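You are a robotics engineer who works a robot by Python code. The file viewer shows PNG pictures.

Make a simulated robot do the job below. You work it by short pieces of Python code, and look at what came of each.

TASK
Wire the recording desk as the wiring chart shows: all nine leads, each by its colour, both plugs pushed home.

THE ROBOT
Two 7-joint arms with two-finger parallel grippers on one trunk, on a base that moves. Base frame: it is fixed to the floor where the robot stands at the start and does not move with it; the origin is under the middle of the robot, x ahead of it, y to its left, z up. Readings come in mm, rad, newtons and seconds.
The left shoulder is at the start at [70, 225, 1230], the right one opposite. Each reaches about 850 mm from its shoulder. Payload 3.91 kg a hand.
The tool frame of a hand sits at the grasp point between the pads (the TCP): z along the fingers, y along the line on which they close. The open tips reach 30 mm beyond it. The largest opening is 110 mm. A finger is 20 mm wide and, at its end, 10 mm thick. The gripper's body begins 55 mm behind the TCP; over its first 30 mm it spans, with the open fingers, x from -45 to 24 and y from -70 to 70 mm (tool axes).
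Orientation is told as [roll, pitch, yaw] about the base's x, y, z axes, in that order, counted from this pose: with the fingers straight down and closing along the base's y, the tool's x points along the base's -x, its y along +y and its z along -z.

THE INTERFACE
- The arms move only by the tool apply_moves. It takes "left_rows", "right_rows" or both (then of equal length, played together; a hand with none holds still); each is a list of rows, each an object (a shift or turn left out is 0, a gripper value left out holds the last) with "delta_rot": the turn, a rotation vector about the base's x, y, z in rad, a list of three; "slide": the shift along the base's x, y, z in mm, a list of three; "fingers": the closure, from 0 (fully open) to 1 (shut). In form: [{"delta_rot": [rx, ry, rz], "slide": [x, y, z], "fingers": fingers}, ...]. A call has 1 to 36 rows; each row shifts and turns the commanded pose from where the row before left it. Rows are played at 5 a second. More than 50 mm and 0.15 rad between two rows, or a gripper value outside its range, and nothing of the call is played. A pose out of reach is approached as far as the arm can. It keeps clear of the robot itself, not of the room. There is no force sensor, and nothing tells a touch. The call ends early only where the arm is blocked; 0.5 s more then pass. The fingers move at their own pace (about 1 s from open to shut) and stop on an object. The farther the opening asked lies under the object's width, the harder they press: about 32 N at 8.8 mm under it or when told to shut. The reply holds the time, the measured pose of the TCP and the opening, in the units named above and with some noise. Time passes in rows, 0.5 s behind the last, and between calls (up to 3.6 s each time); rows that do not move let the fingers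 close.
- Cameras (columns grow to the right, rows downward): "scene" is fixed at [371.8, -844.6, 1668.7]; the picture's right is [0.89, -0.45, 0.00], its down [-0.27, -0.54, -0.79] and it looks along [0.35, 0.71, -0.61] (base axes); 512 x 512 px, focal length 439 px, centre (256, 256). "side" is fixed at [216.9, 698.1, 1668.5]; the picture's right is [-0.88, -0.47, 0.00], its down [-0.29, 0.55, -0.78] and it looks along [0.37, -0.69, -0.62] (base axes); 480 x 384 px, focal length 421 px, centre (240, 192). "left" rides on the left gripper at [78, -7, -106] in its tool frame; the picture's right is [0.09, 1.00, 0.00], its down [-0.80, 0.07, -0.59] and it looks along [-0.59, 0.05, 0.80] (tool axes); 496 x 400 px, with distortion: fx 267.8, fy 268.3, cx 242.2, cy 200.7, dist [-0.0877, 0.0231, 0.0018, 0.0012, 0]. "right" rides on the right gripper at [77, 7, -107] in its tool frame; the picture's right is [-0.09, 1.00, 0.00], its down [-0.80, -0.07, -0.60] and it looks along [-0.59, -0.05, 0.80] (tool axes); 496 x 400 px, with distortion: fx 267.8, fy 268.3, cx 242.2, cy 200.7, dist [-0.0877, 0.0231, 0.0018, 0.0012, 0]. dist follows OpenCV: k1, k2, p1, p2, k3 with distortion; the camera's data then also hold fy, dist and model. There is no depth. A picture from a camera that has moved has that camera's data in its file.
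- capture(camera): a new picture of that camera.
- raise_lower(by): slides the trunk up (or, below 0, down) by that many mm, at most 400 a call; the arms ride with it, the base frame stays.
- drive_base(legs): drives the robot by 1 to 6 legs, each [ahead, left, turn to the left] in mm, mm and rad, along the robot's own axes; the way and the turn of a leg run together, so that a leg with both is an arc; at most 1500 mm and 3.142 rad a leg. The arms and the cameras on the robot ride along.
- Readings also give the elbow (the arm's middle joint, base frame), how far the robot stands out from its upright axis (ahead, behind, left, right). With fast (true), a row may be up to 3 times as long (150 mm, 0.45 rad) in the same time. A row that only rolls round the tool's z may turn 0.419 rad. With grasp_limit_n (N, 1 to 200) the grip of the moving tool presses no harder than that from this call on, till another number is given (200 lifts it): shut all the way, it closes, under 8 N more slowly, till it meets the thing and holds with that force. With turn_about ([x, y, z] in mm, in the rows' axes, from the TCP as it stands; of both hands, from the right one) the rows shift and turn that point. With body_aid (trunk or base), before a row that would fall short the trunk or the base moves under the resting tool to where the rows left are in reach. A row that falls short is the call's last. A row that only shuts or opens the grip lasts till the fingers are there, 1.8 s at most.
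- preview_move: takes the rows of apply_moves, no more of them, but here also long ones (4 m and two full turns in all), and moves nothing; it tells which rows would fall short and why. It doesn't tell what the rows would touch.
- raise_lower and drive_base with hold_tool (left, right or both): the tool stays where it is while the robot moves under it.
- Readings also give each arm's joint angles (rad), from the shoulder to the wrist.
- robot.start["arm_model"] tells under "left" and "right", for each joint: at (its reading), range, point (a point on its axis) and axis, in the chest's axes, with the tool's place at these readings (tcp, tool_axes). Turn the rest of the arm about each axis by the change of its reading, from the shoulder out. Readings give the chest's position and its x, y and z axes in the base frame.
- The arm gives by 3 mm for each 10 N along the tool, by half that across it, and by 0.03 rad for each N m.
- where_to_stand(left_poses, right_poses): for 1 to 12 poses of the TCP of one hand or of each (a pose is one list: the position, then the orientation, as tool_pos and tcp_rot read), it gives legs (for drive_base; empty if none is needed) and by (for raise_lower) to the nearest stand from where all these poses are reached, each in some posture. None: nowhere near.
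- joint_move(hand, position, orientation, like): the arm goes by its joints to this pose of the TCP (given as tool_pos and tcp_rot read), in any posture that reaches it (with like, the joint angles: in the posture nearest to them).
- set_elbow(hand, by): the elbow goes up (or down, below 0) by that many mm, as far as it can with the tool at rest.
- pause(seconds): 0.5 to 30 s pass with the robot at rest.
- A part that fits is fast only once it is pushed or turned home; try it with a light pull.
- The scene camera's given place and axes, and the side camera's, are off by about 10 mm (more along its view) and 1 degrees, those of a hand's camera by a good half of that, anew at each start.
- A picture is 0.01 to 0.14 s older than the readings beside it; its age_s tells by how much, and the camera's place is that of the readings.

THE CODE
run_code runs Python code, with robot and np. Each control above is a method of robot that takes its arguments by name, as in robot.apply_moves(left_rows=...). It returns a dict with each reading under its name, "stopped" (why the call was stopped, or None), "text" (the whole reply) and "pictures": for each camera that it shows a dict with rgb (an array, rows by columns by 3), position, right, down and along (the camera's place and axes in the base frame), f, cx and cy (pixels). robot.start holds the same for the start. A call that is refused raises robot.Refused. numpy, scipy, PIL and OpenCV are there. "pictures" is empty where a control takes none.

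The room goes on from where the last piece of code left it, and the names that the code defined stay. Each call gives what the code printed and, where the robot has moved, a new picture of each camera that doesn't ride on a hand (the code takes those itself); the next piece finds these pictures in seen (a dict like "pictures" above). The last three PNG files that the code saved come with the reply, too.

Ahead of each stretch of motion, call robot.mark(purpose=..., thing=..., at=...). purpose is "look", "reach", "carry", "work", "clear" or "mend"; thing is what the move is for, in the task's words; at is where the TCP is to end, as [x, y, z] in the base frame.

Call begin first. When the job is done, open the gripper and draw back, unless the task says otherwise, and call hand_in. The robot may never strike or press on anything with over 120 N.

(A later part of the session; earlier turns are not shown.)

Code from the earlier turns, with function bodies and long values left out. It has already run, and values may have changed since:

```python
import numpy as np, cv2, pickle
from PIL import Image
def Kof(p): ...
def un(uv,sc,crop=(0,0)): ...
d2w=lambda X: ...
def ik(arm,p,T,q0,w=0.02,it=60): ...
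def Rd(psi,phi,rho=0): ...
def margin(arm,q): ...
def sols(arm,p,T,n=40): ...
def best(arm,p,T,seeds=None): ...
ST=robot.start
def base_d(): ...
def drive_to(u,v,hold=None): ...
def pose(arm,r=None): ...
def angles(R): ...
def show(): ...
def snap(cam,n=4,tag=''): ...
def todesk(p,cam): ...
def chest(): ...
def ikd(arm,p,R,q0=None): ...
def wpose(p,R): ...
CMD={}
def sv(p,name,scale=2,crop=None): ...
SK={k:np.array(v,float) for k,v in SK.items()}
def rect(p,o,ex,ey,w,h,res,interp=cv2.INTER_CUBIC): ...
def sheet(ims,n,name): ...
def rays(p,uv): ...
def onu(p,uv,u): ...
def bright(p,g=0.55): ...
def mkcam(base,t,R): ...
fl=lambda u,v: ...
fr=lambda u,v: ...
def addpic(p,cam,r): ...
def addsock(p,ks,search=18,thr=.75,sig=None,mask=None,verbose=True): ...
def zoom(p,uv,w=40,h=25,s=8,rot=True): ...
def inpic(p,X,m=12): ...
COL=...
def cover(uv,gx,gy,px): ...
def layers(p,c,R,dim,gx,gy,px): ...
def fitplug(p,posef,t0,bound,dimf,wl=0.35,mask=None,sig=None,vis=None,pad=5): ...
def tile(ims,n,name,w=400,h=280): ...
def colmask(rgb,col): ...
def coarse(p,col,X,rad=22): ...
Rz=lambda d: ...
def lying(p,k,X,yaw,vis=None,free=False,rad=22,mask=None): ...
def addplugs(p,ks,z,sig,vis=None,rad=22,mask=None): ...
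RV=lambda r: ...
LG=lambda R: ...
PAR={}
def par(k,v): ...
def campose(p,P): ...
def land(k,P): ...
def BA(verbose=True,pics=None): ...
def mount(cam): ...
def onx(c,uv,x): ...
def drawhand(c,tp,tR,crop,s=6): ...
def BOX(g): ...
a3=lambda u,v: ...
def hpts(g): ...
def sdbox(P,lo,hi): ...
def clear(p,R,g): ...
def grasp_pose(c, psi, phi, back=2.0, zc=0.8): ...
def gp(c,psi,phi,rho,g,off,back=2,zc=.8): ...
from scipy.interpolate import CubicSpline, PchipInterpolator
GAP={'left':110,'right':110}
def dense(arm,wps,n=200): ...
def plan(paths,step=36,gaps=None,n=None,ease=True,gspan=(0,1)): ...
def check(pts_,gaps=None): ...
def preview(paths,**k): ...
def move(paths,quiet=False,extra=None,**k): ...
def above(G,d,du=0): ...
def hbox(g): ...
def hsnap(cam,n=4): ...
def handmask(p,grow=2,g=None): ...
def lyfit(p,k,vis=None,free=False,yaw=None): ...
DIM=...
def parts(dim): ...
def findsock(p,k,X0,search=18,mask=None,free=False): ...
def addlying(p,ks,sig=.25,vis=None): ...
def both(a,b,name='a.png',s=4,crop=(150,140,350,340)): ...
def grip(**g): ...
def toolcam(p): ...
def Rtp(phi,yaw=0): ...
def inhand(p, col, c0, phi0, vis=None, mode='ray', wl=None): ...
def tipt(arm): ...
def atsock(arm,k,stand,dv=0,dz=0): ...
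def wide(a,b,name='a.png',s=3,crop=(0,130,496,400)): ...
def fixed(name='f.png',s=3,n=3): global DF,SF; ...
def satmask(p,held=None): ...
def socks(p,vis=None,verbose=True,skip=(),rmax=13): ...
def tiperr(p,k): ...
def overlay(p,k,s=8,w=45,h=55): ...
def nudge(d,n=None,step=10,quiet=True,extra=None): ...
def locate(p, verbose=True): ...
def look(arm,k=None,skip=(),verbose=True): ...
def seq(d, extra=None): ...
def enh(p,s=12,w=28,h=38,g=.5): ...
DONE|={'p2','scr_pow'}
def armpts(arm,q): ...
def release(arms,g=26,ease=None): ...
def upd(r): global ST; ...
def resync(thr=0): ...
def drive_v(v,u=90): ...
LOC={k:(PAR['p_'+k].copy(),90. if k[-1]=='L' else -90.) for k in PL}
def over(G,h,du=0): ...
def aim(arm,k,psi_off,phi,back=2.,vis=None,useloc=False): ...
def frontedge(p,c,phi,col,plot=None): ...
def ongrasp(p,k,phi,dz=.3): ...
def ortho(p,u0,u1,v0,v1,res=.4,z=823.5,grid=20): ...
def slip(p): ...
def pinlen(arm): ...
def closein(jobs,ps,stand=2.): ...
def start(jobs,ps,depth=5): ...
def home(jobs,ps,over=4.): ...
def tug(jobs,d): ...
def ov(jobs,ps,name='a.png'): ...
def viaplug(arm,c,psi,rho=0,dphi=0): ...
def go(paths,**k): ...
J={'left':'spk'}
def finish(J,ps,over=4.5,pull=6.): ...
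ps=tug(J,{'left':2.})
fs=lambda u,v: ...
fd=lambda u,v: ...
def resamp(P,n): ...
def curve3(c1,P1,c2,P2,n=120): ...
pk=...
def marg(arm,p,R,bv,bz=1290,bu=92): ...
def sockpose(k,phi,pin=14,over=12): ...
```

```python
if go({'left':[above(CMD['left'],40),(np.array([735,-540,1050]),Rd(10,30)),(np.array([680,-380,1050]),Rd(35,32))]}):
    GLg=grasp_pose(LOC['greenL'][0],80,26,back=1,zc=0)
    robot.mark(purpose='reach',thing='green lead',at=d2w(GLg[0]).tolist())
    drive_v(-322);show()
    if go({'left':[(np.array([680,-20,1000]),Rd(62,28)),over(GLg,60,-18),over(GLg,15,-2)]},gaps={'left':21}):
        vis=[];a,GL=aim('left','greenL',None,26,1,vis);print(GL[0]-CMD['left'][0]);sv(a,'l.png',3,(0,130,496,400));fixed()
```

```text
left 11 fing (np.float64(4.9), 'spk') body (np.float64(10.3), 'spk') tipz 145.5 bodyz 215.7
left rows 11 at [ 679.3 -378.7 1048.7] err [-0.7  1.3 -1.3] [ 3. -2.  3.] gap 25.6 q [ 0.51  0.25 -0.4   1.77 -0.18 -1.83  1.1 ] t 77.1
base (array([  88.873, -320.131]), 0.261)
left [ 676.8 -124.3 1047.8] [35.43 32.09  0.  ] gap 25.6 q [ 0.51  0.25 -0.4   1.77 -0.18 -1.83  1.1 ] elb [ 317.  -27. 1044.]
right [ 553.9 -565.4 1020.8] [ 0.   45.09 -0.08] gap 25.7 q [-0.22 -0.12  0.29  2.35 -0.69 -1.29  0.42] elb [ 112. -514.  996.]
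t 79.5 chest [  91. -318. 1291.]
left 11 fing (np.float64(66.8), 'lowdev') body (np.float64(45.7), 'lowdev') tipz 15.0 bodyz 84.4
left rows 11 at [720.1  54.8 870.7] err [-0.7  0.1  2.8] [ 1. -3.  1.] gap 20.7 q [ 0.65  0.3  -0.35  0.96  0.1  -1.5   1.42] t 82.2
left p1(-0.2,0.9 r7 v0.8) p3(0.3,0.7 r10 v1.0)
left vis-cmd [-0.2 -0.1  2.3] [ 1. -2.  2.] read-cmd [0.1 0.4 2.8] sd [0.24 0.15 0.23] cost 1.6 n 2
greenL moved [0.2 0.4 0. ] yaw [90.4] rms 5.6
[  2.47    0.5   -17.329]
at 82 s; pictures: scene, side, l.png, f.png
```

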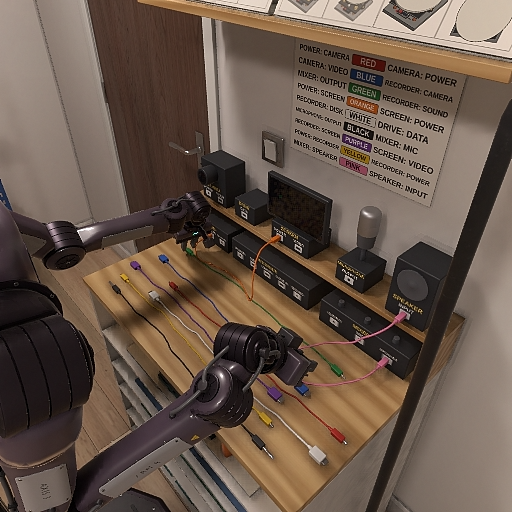

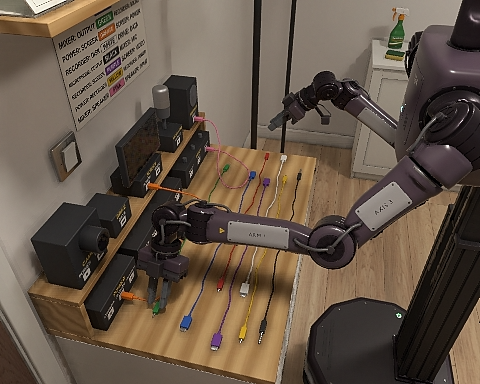

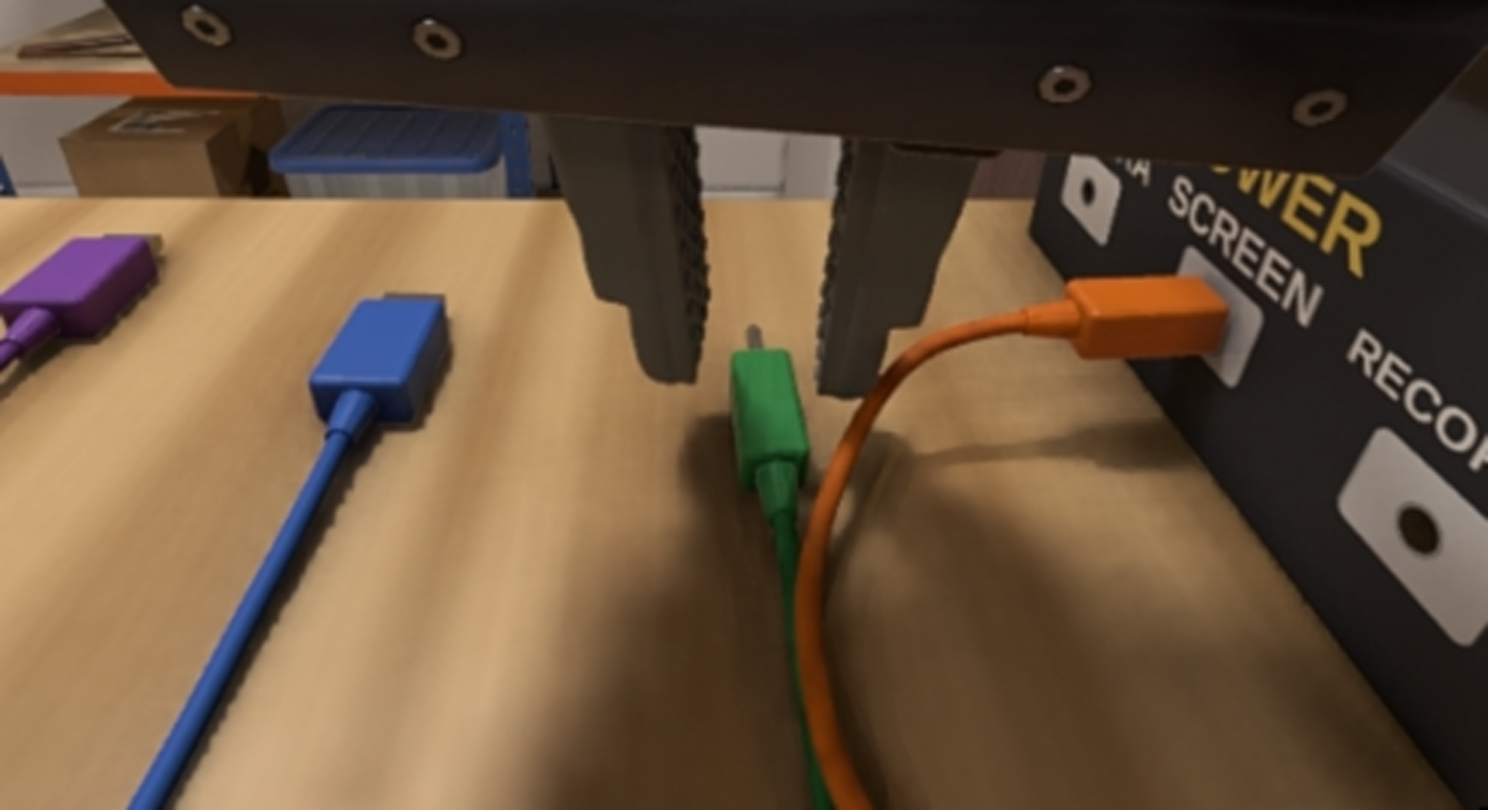

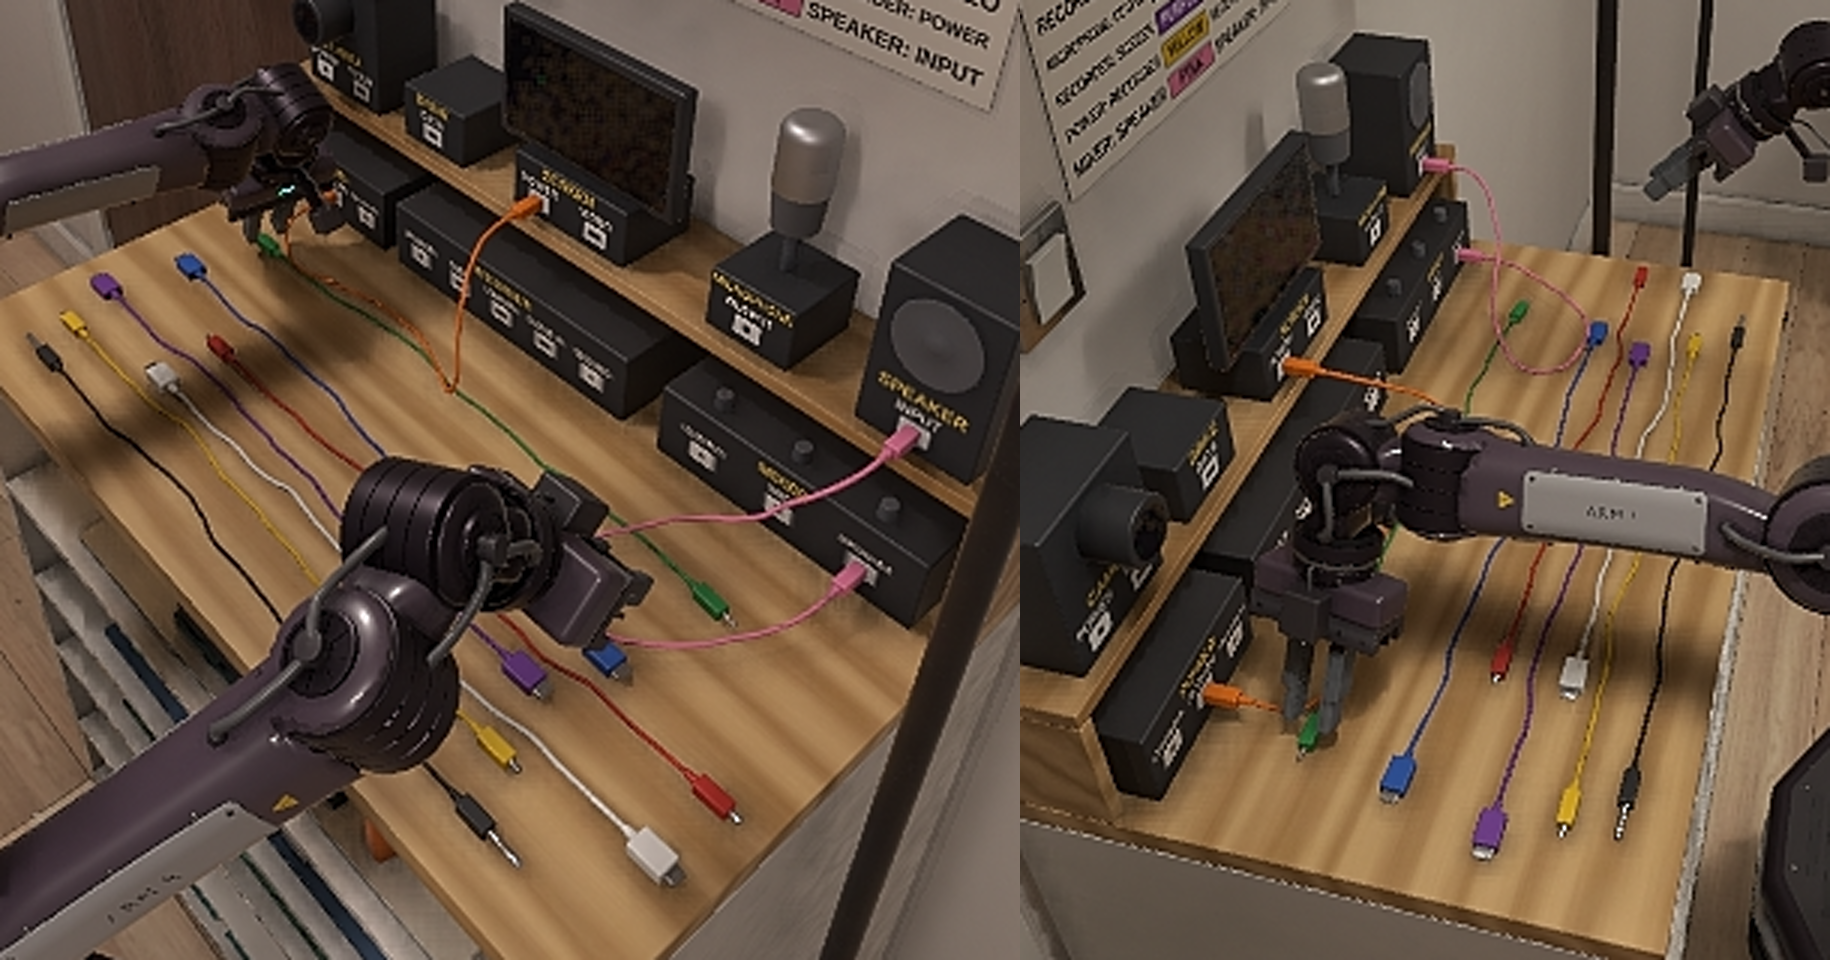

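```python
move({'left':[GL]},n=4,ease=False)
a1=look('left');print(clear(a1['vp'],a1['vR'],21))
o=lying(a1,'greenL',[*LOC['greenL'][0],PAR['zp'][0]],90,None,rad=0,mask=handmask(a1));print(o,(o[0]-a1['vp'])@a1['vR'])
if abs(((o[0]-a1['vp'])@a1['vR'])[1])<2.5 and clear(a1['vp'],a1['vR'],21)['tipz']<2:
    grip(left=0);a2=look('left');ongrasp(a2,'greenL',26,0);both(a1,a2)
else: both(a1,a1)
```

```text
left rows 4 at [724.1  55.3 853.3] err [0.8 0.1 2.7] [ 1. -3.  1.] gap 20.7 q [ 0.67  0.28 -0.37  0.88  0.1  -1.44  1.43] t 83.4
left p3(0.5,0.9 r11 v1.0)
left vis-cmd [0.4 0.2 1.8] [ 1. -2.  0.] read-cmd [0.6 0.7 2.6] sd [0.52 0.34 0.37] cost 1.9 n 1
{'fing': (np.float64(63.9), 'lowdev'), 'body': (np.float64(37.9), 'lowdev'), 'tipz': np.float64(-0.5), 'bodyz': np.float64(68.7)}
(array([724.843,  66.599, 826.594]), array([90.32]), np.float64(5.983278637760879)) [ 1.182  0.886 28.213]
left gap 11.9 err [0.8 0.3 2.9] t 84.2
left p3(0.4,0.8 r11 v1.0)
left vis-cmd [0.3 0.3 2.1] [ 1. -1.  0.] read-cmd [0.5 0.8 2.8] sd [0.52 0.34 0.37] cost 1.6 n 1
left greenL centre in tool [ 2.04  0.05 28.12] shift -0.85
at 84 s; pictures: scene, side, a.png
```

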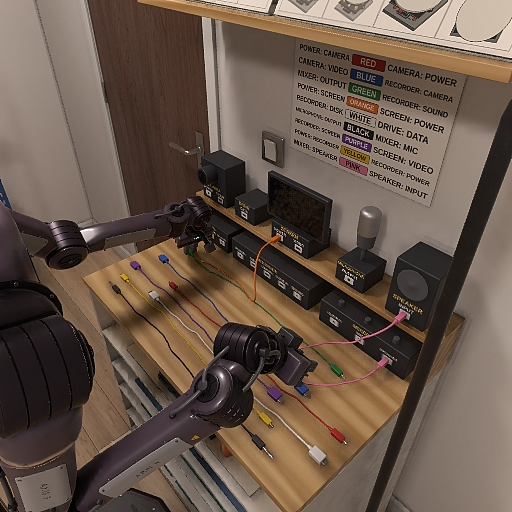

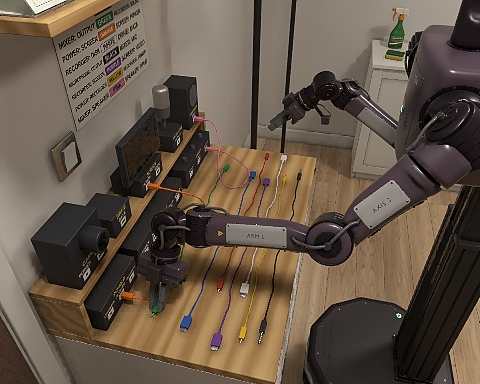

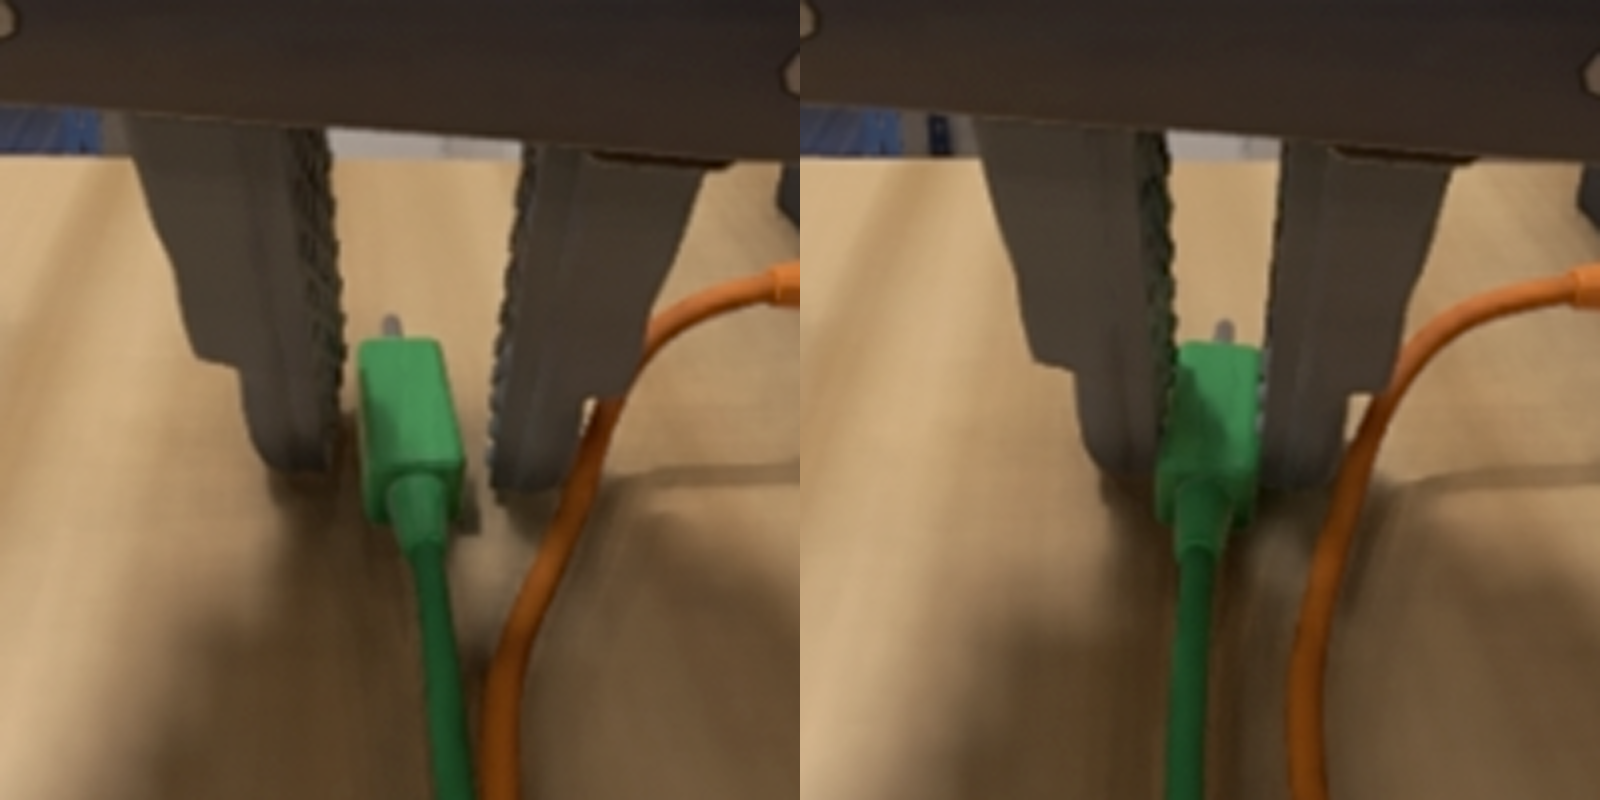

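```python
GAP['left']=12
robot.mark(purpose='carry',thing='green lead',at=d2w([635,180,925]).tolist())
paths={'left':[viaplug('left',[712,75,848],82),viaplug('left',[675,125,880],90),viaplug('left',[640,195,900],95)],
       'right':[(np.array([610,-470,1010]),Rd(-35,36)),(np.array([675,-385,965]),Rd(-72,27))]}
if go(paths,step=22):
    b=look('right');a=look('left');wide(a,b);fixed()
    print(lying(b,'greenR',[703,-412,PAR['zp'][0]],-85,None,rad=30,mask=handmask(b)))
```

```text
left 23 fing (np.float64(68.7), 'lowdev') body (np.float64(37.5), 'lowdev') tipz -2.3 bodyz 67.0
right 23 fing (np.float64(119.7), 'lowdev') body (np.float64(130.8), 'mic') tipz 112.1 bodyz 180.6
left rows 23 at [640.3 185.2 927.7] err [-0.6  0.6  1.5] [ 2.  7. -4.] gap 11.8 q [ 0.46  0.49 -0.08  1.26  0.16 -1.7   1.34] t 90.0
right rows 23 at [ 674.  -387.6  962.8] err [-1.  -2.6 -2.2] [1. 1. 6.] gap 25.7 q [ 0.72  0.02 -0.77  1.25  0.1  -1.94  1.74] t 90.0
right m1(-1.6,-1.5 r5 v1.0) m2(-2.0,-1.4 r4 v1.0)
right vis-cmd [-0.7 -2.1 -2. ] [1. 0. 7.] read-cmd [-1.5 -2.6 -2.4] sd [0.42 0.43 0.43] cost 2.6 n 2
left 
left vis-cmd [0.1 0.5 2.2] [ 2.  6. -5.] read-cmd [0.1 0.5 2.2] sd [0.7 0.7 0.7] cost 0.0 n 0
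(array([ 717.624, -397.361,  826.594]), array([-84.234]), np.float64(2.3132384357045903))
at 90 s; pictures: scene, side, a.png, f.png
```

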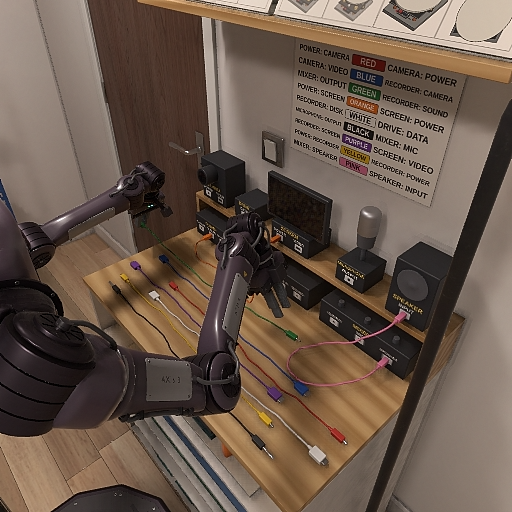

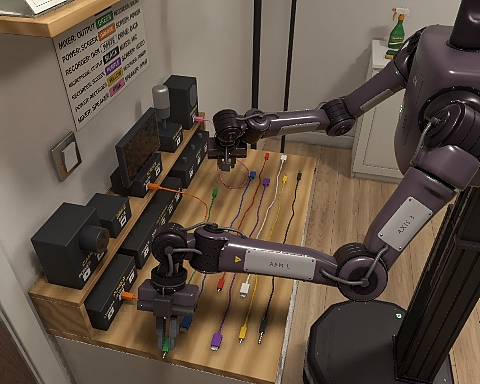

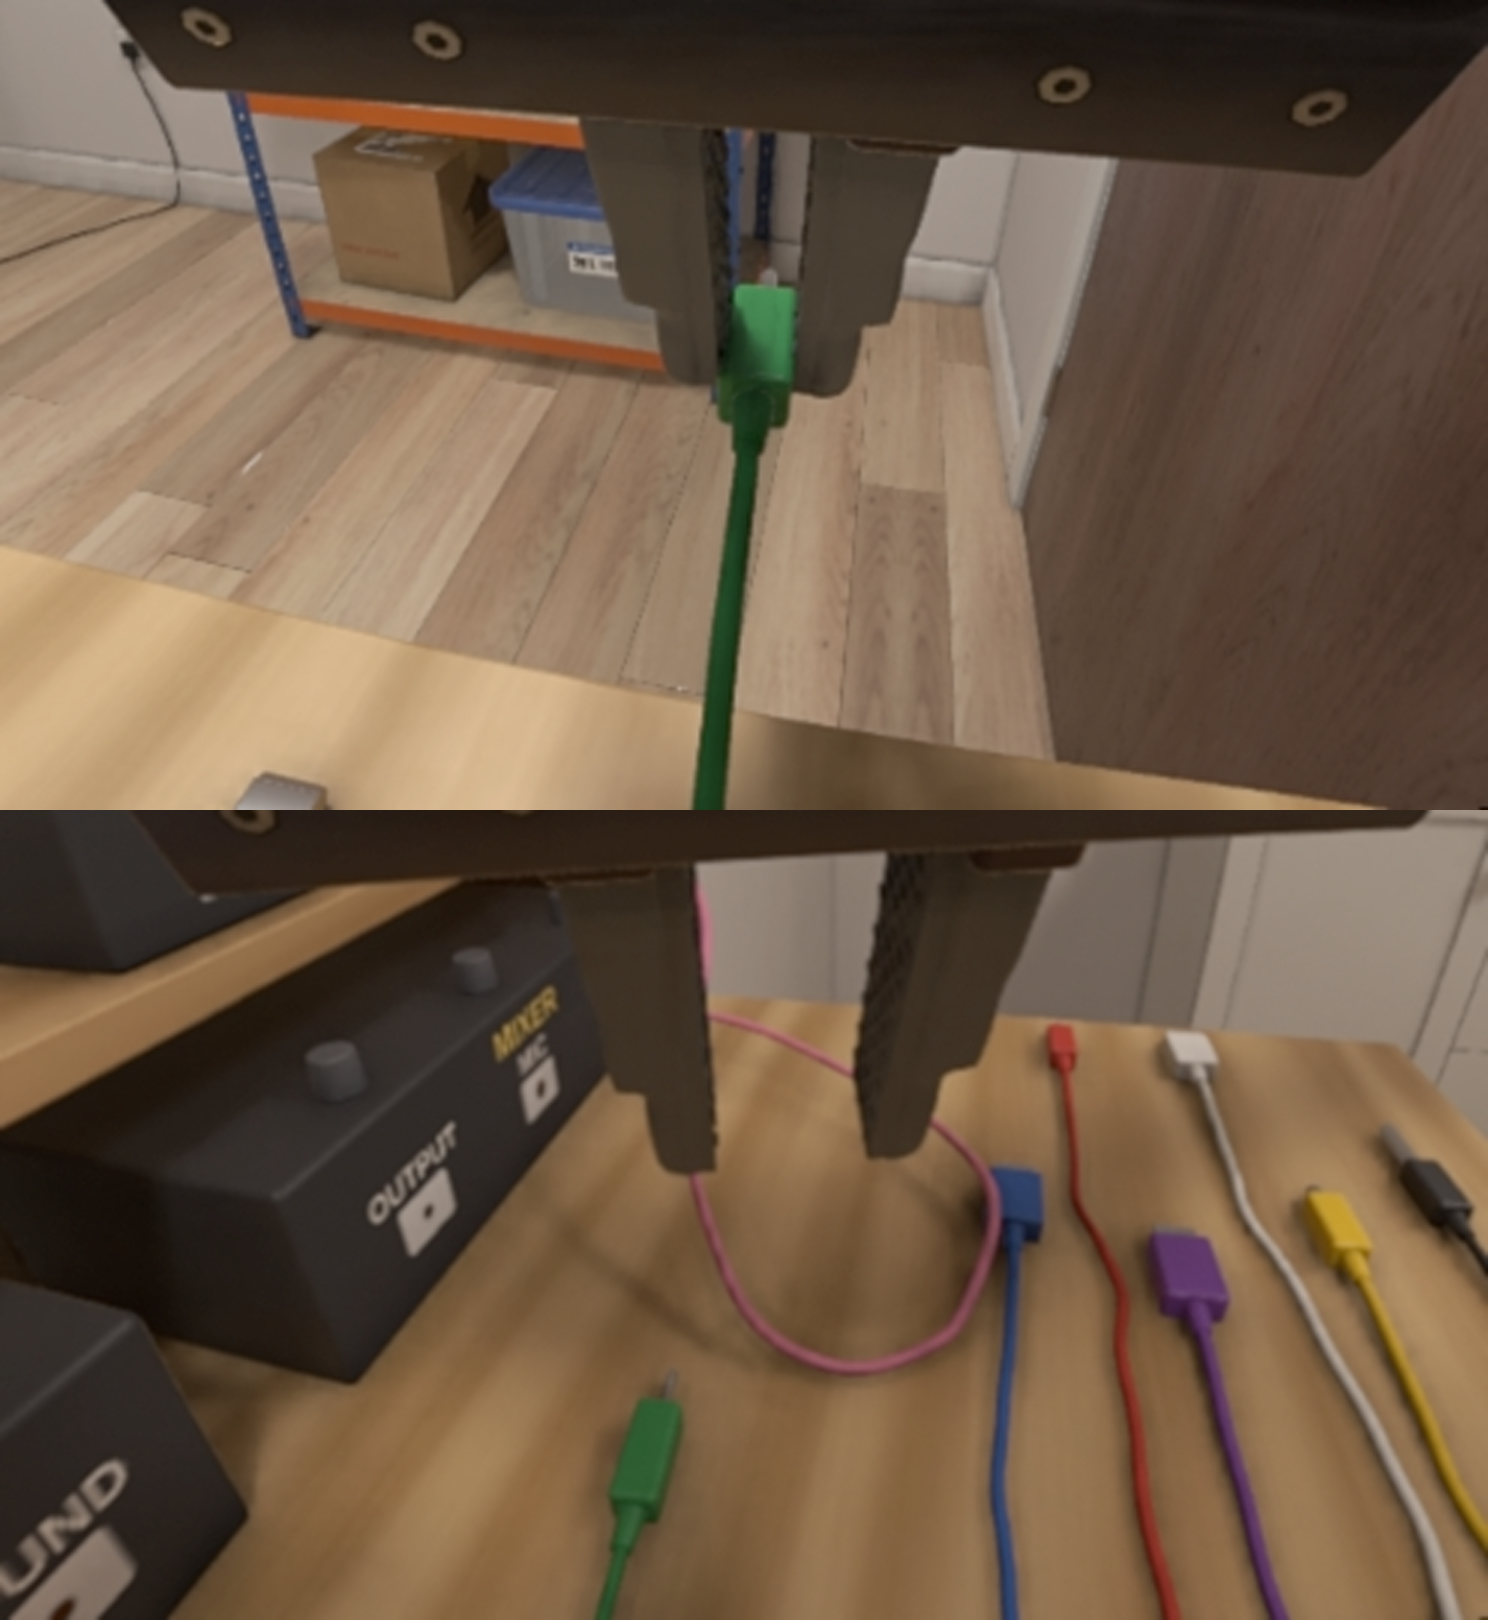

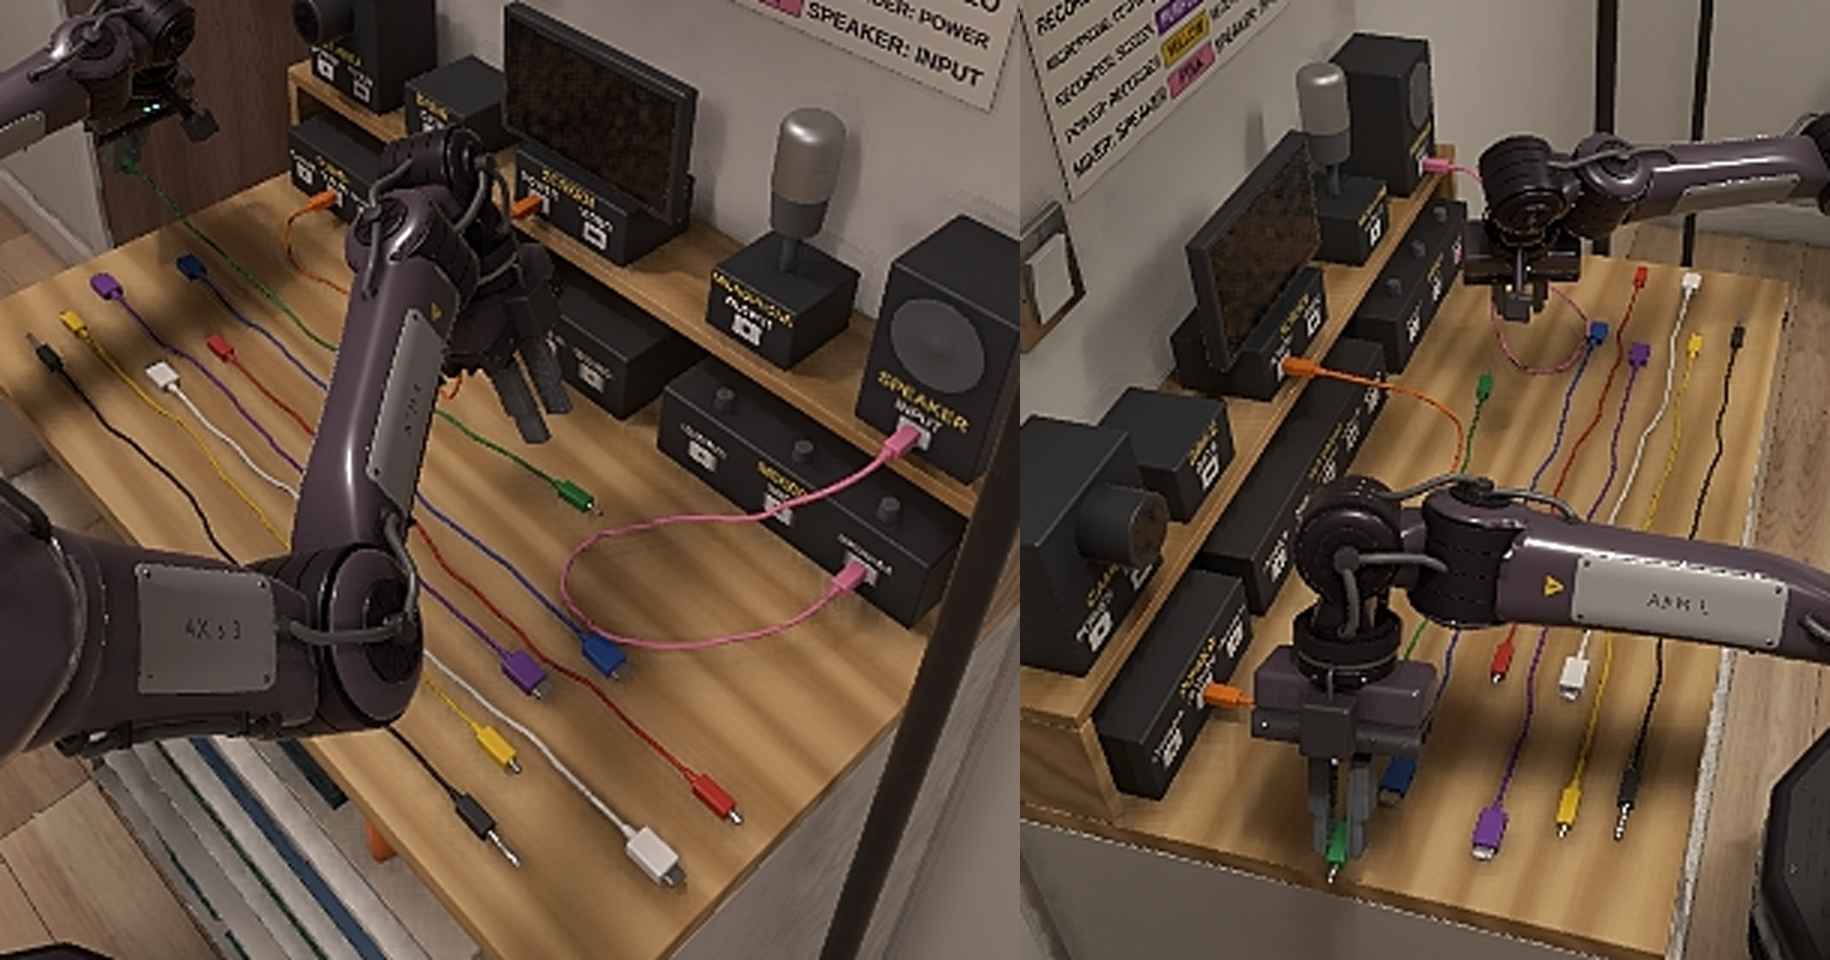

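```python
LOC['greenR']=(np.array([717.6,-397.4]),-84.2)
def takeup(specs,step=26,pre=None):
    # specs: arm -> (key, heading, lean, opening, back)
    G={arm:grasp_pose(LOC[s[0]][0],s[1],s[2],s[4],0) for arm,s in specs.items()}
    paths={arm:(pre or {}).get(arm,[])+[over(G[arm],55),over(G[arm],15)] for arm in specs}
    rows,_=plan({arm:paths[arm]+[G[arm]] for arm in specs});t=robot.preview_move(**rows)['text']
    if not t.startswith('every'): print('NOT MOVED',t);return None
    if not go(paths,gaps={arm:s[3] for arm,s in specs.items()},step=step): return None
    out={};ps=[]
    for arm,s in specs.items():
        p,g=aim(arm,s[0],None,s[2],s[4]);out[arm]=g;ps.append(p);print(arm,'down by',(g[0]-CMD[arm][0]).round(1))
    both(ps[0],ps[-1]);return out
def down_close(G,specs):
    move({arm:[G[arm]] for arm in G},n=3,ease=False);ok=True;p1={}
    for arm,s in specs.items():
        p=look(arm,verbose=False);k=s[0];p1[arm]=p
        o=lying(p,k,[*LOC[k][0],PAR['zp'][0]],LOC[k][1],None,rad=0,mask=handmask(p));c=(o[0]-p['vp'])@p['vR'];tz=clear(p['vp'],p['vR'],s[3])['tipz']
        print(arm,'plug in tool',c.round(1),'moved',(o[0][:2]-LOC[k][0]).round(1),'tipz',tz)
        ok&=abs(c[1])<(s[3]-DIM[COL[k[:-1]]][1])/2 and tz<2.2
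    if not ok: print('NOT CLOSED');l=list(p1.values());both(l[0],l[-1]);return
    grip(**{arm:0 for arm in specs});ims=[]
    for arm,s in specs.items():
        GAP[arm]=ST[arm+'_finger_gap'];p=look(arm,verbose=False);ongrasp(p,s[0],s[2],0);ims.append(overlay(p,'r3'))
    Image.fromarray(np.hstack(ims)).save('a.png')
SP={'right':('greenR',-73,26,26,2)}
robot.mark(purpose='reach',thing='green lead',at=d2w([714,-385,853]).tolist())
G=takeup(SP)
if G: down_close(G,SP)
```

```text
right 6 fing (np.float64(70.8), 'lowdev') body (np.float64(55.6), 'lowdev') tipz 15.0 bodyz 84.4
right rows 6 at [ 713.6 -386.9  867.5] err [-0.3 -1.8 -0.4] [-4. -0.  2.] gap 25.7 q [ 0.79 -0.12 -0.75  0.76  0.13 -1.6   1.76] t 91.7
right m1(-0.2,0.7 r4 v1.0)
right vis-cmd [-0.7 -1.6 -1.9] [-4. -1.  2.] read-cmd [-0.6 -1.8 -1.4] sd [0.42 0.55 0.3 ] cost 0.9 n 1
greenR moved [0.2 0.3 0. ] yaw [-83.8] rms 3.4
right down by [  0.9   1.8 -13.1]
right rows 3 at [ 715.8 -383.3  853.9] err [ 1.1  0.  -1. ] [-4. -0.  2.] gap 25.7 q [ 0.81 -0.14 -0.75  0.68  0.13 -1.55  1.76] t 93.0
right plug in tool [ 0.4 -1.1 29.7] moved [0.4 1.5] tipz 0.4
right gap 11.9 err [-0.6 -1.8 -0.7] t 93.8
right greenR centre in tool [-0.22 -0.25 30.25] shift 0.29
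code39:31: RuntimeWarning: invalid value encountered in cast
  T=lambda u:((u-[x0,y0]+.5)*s-.5).round().astype(np.int32)
at 94 s; pictures: scene, side, a.png
```

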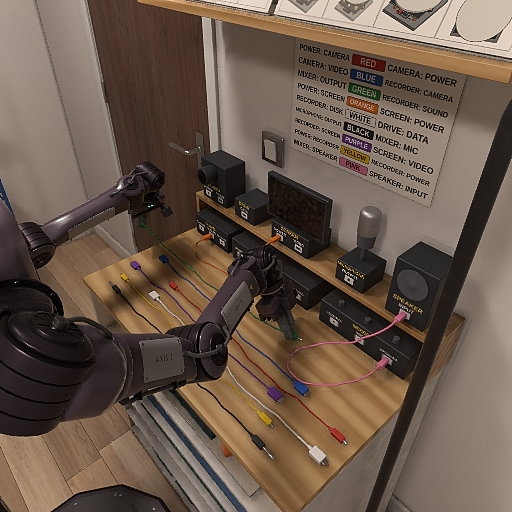

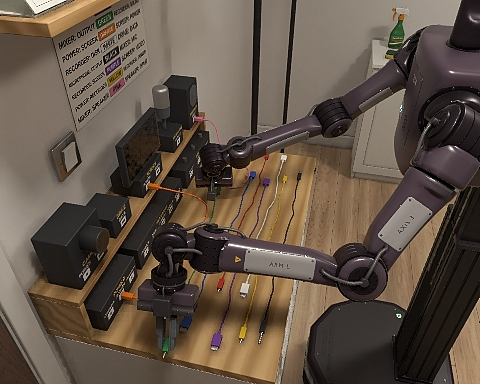

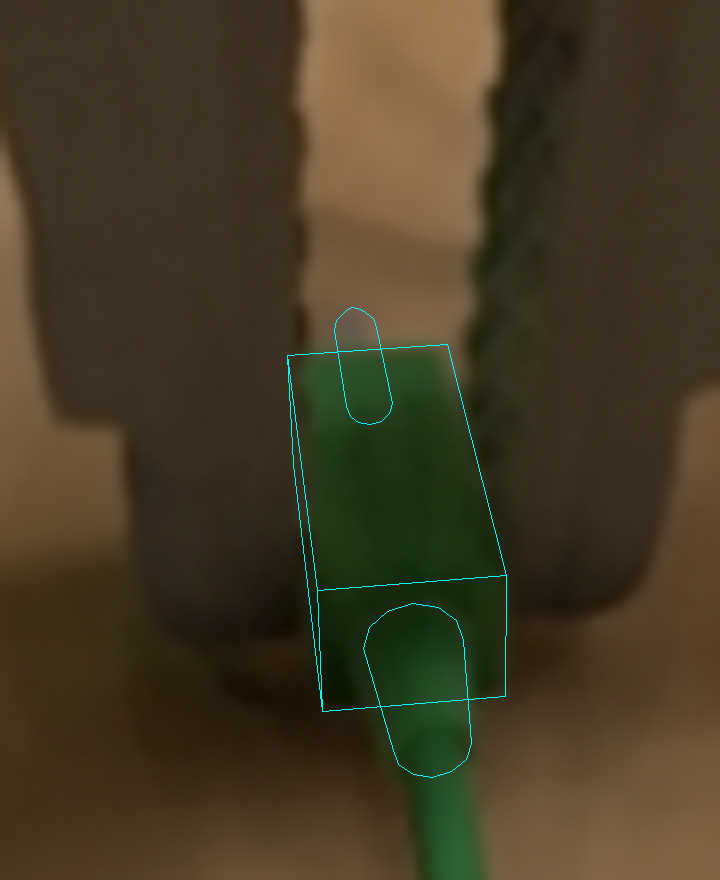

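```python
def reach_ok(arm,path,k):
    rows,_=plan({arm:path+[atsock(arm,k,-(pinlen(arm)+12))]});t=robot.preview_move(**rows)['text']
    if not t.startswith('every'): print('REACH',t)
    return t.startswith('every')
paths={'right':[viaplug('right',[720,-395,850],-68),viaplug('right',[742,-422,858],-35),atsock('right','m1',22),atsock('right','m1',9)],
       'left':[viaplug('left',[645,80,915],75),viaplug('left',[655,-60,915],45),viaplug('left',[655,-190,905],15)]}
robot.mark(purpose='carry',thing='green lead',at=d2w(atsock('right','m1',9)[0]).tolist())
if reach_ok('right',paths['right'],'m1') and go(paths,step=30):
    b=look('right','m1');a=look('left');wide(a,b);fixed()
```

```text
right 18 fing (np.float64(29.0), 'lowdev') body (np.float64(48.8), 'lowdev') tipz 1.9 bodyz 71.3
left 18 fing (np.float64(140.9), 'lowdev') body (np.float64(108.9), 'lens') tipz 73.2 bodyz 142.6
right rows 18 at [ 762.7 -450.5  875.9] err [-0.2 -1.  -1.5] [ 3.  6. -3.] gap 11.8 q [ 0.65  0.18 -0.46  1.08 -0.59 -1.12  0.98] t 98.6
left rows 18 at [ 644.8 -192.5  933. ] err [-0.   0.2  1.8] [ 3. -0.  1.] gap 11.9 q [ 0.29  0.2  -0.46  1.73 -0.16 -1.56  0.87] t 98.6
right r5(0.4,-0.3 r6 v1.0) m1(0.1,-0.4 r4 v0.2 REJ) m2(0.4,-0.3 r6 v1.0)
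right vis-cmd [-0.2 -1.6 -1.2] [ 3.  5. -3.] read-cmd [-0.2 -1.3 -1.4] sd [0.14 0.18 0.12] cost 0.4 n 2
right m1 tip [-9.3  -1.67 -1.36] axis [-0.1 -0.3]
left p1(-0.9,0.2 r4 v0.4 REJ) p3(-0.5,-0.0 r5 v1.0) r2(-0.4,0.0 r6 v0.8) r3(0.0,0.0 r5 v0.5 REJ) r4(-0.2,0.0 r5 v0.7) r5(0.1,0.0 r6 v1.0)
left vis-cmd [-0.1  0.6  2.7] [ 2. -2.  2.] read-cmd [0.4 0.4 2.5] sd [0.26 0.29 0.28] cost 1.8 n 4
at 99 s; pictures: scene, side, a.png, f.png
```

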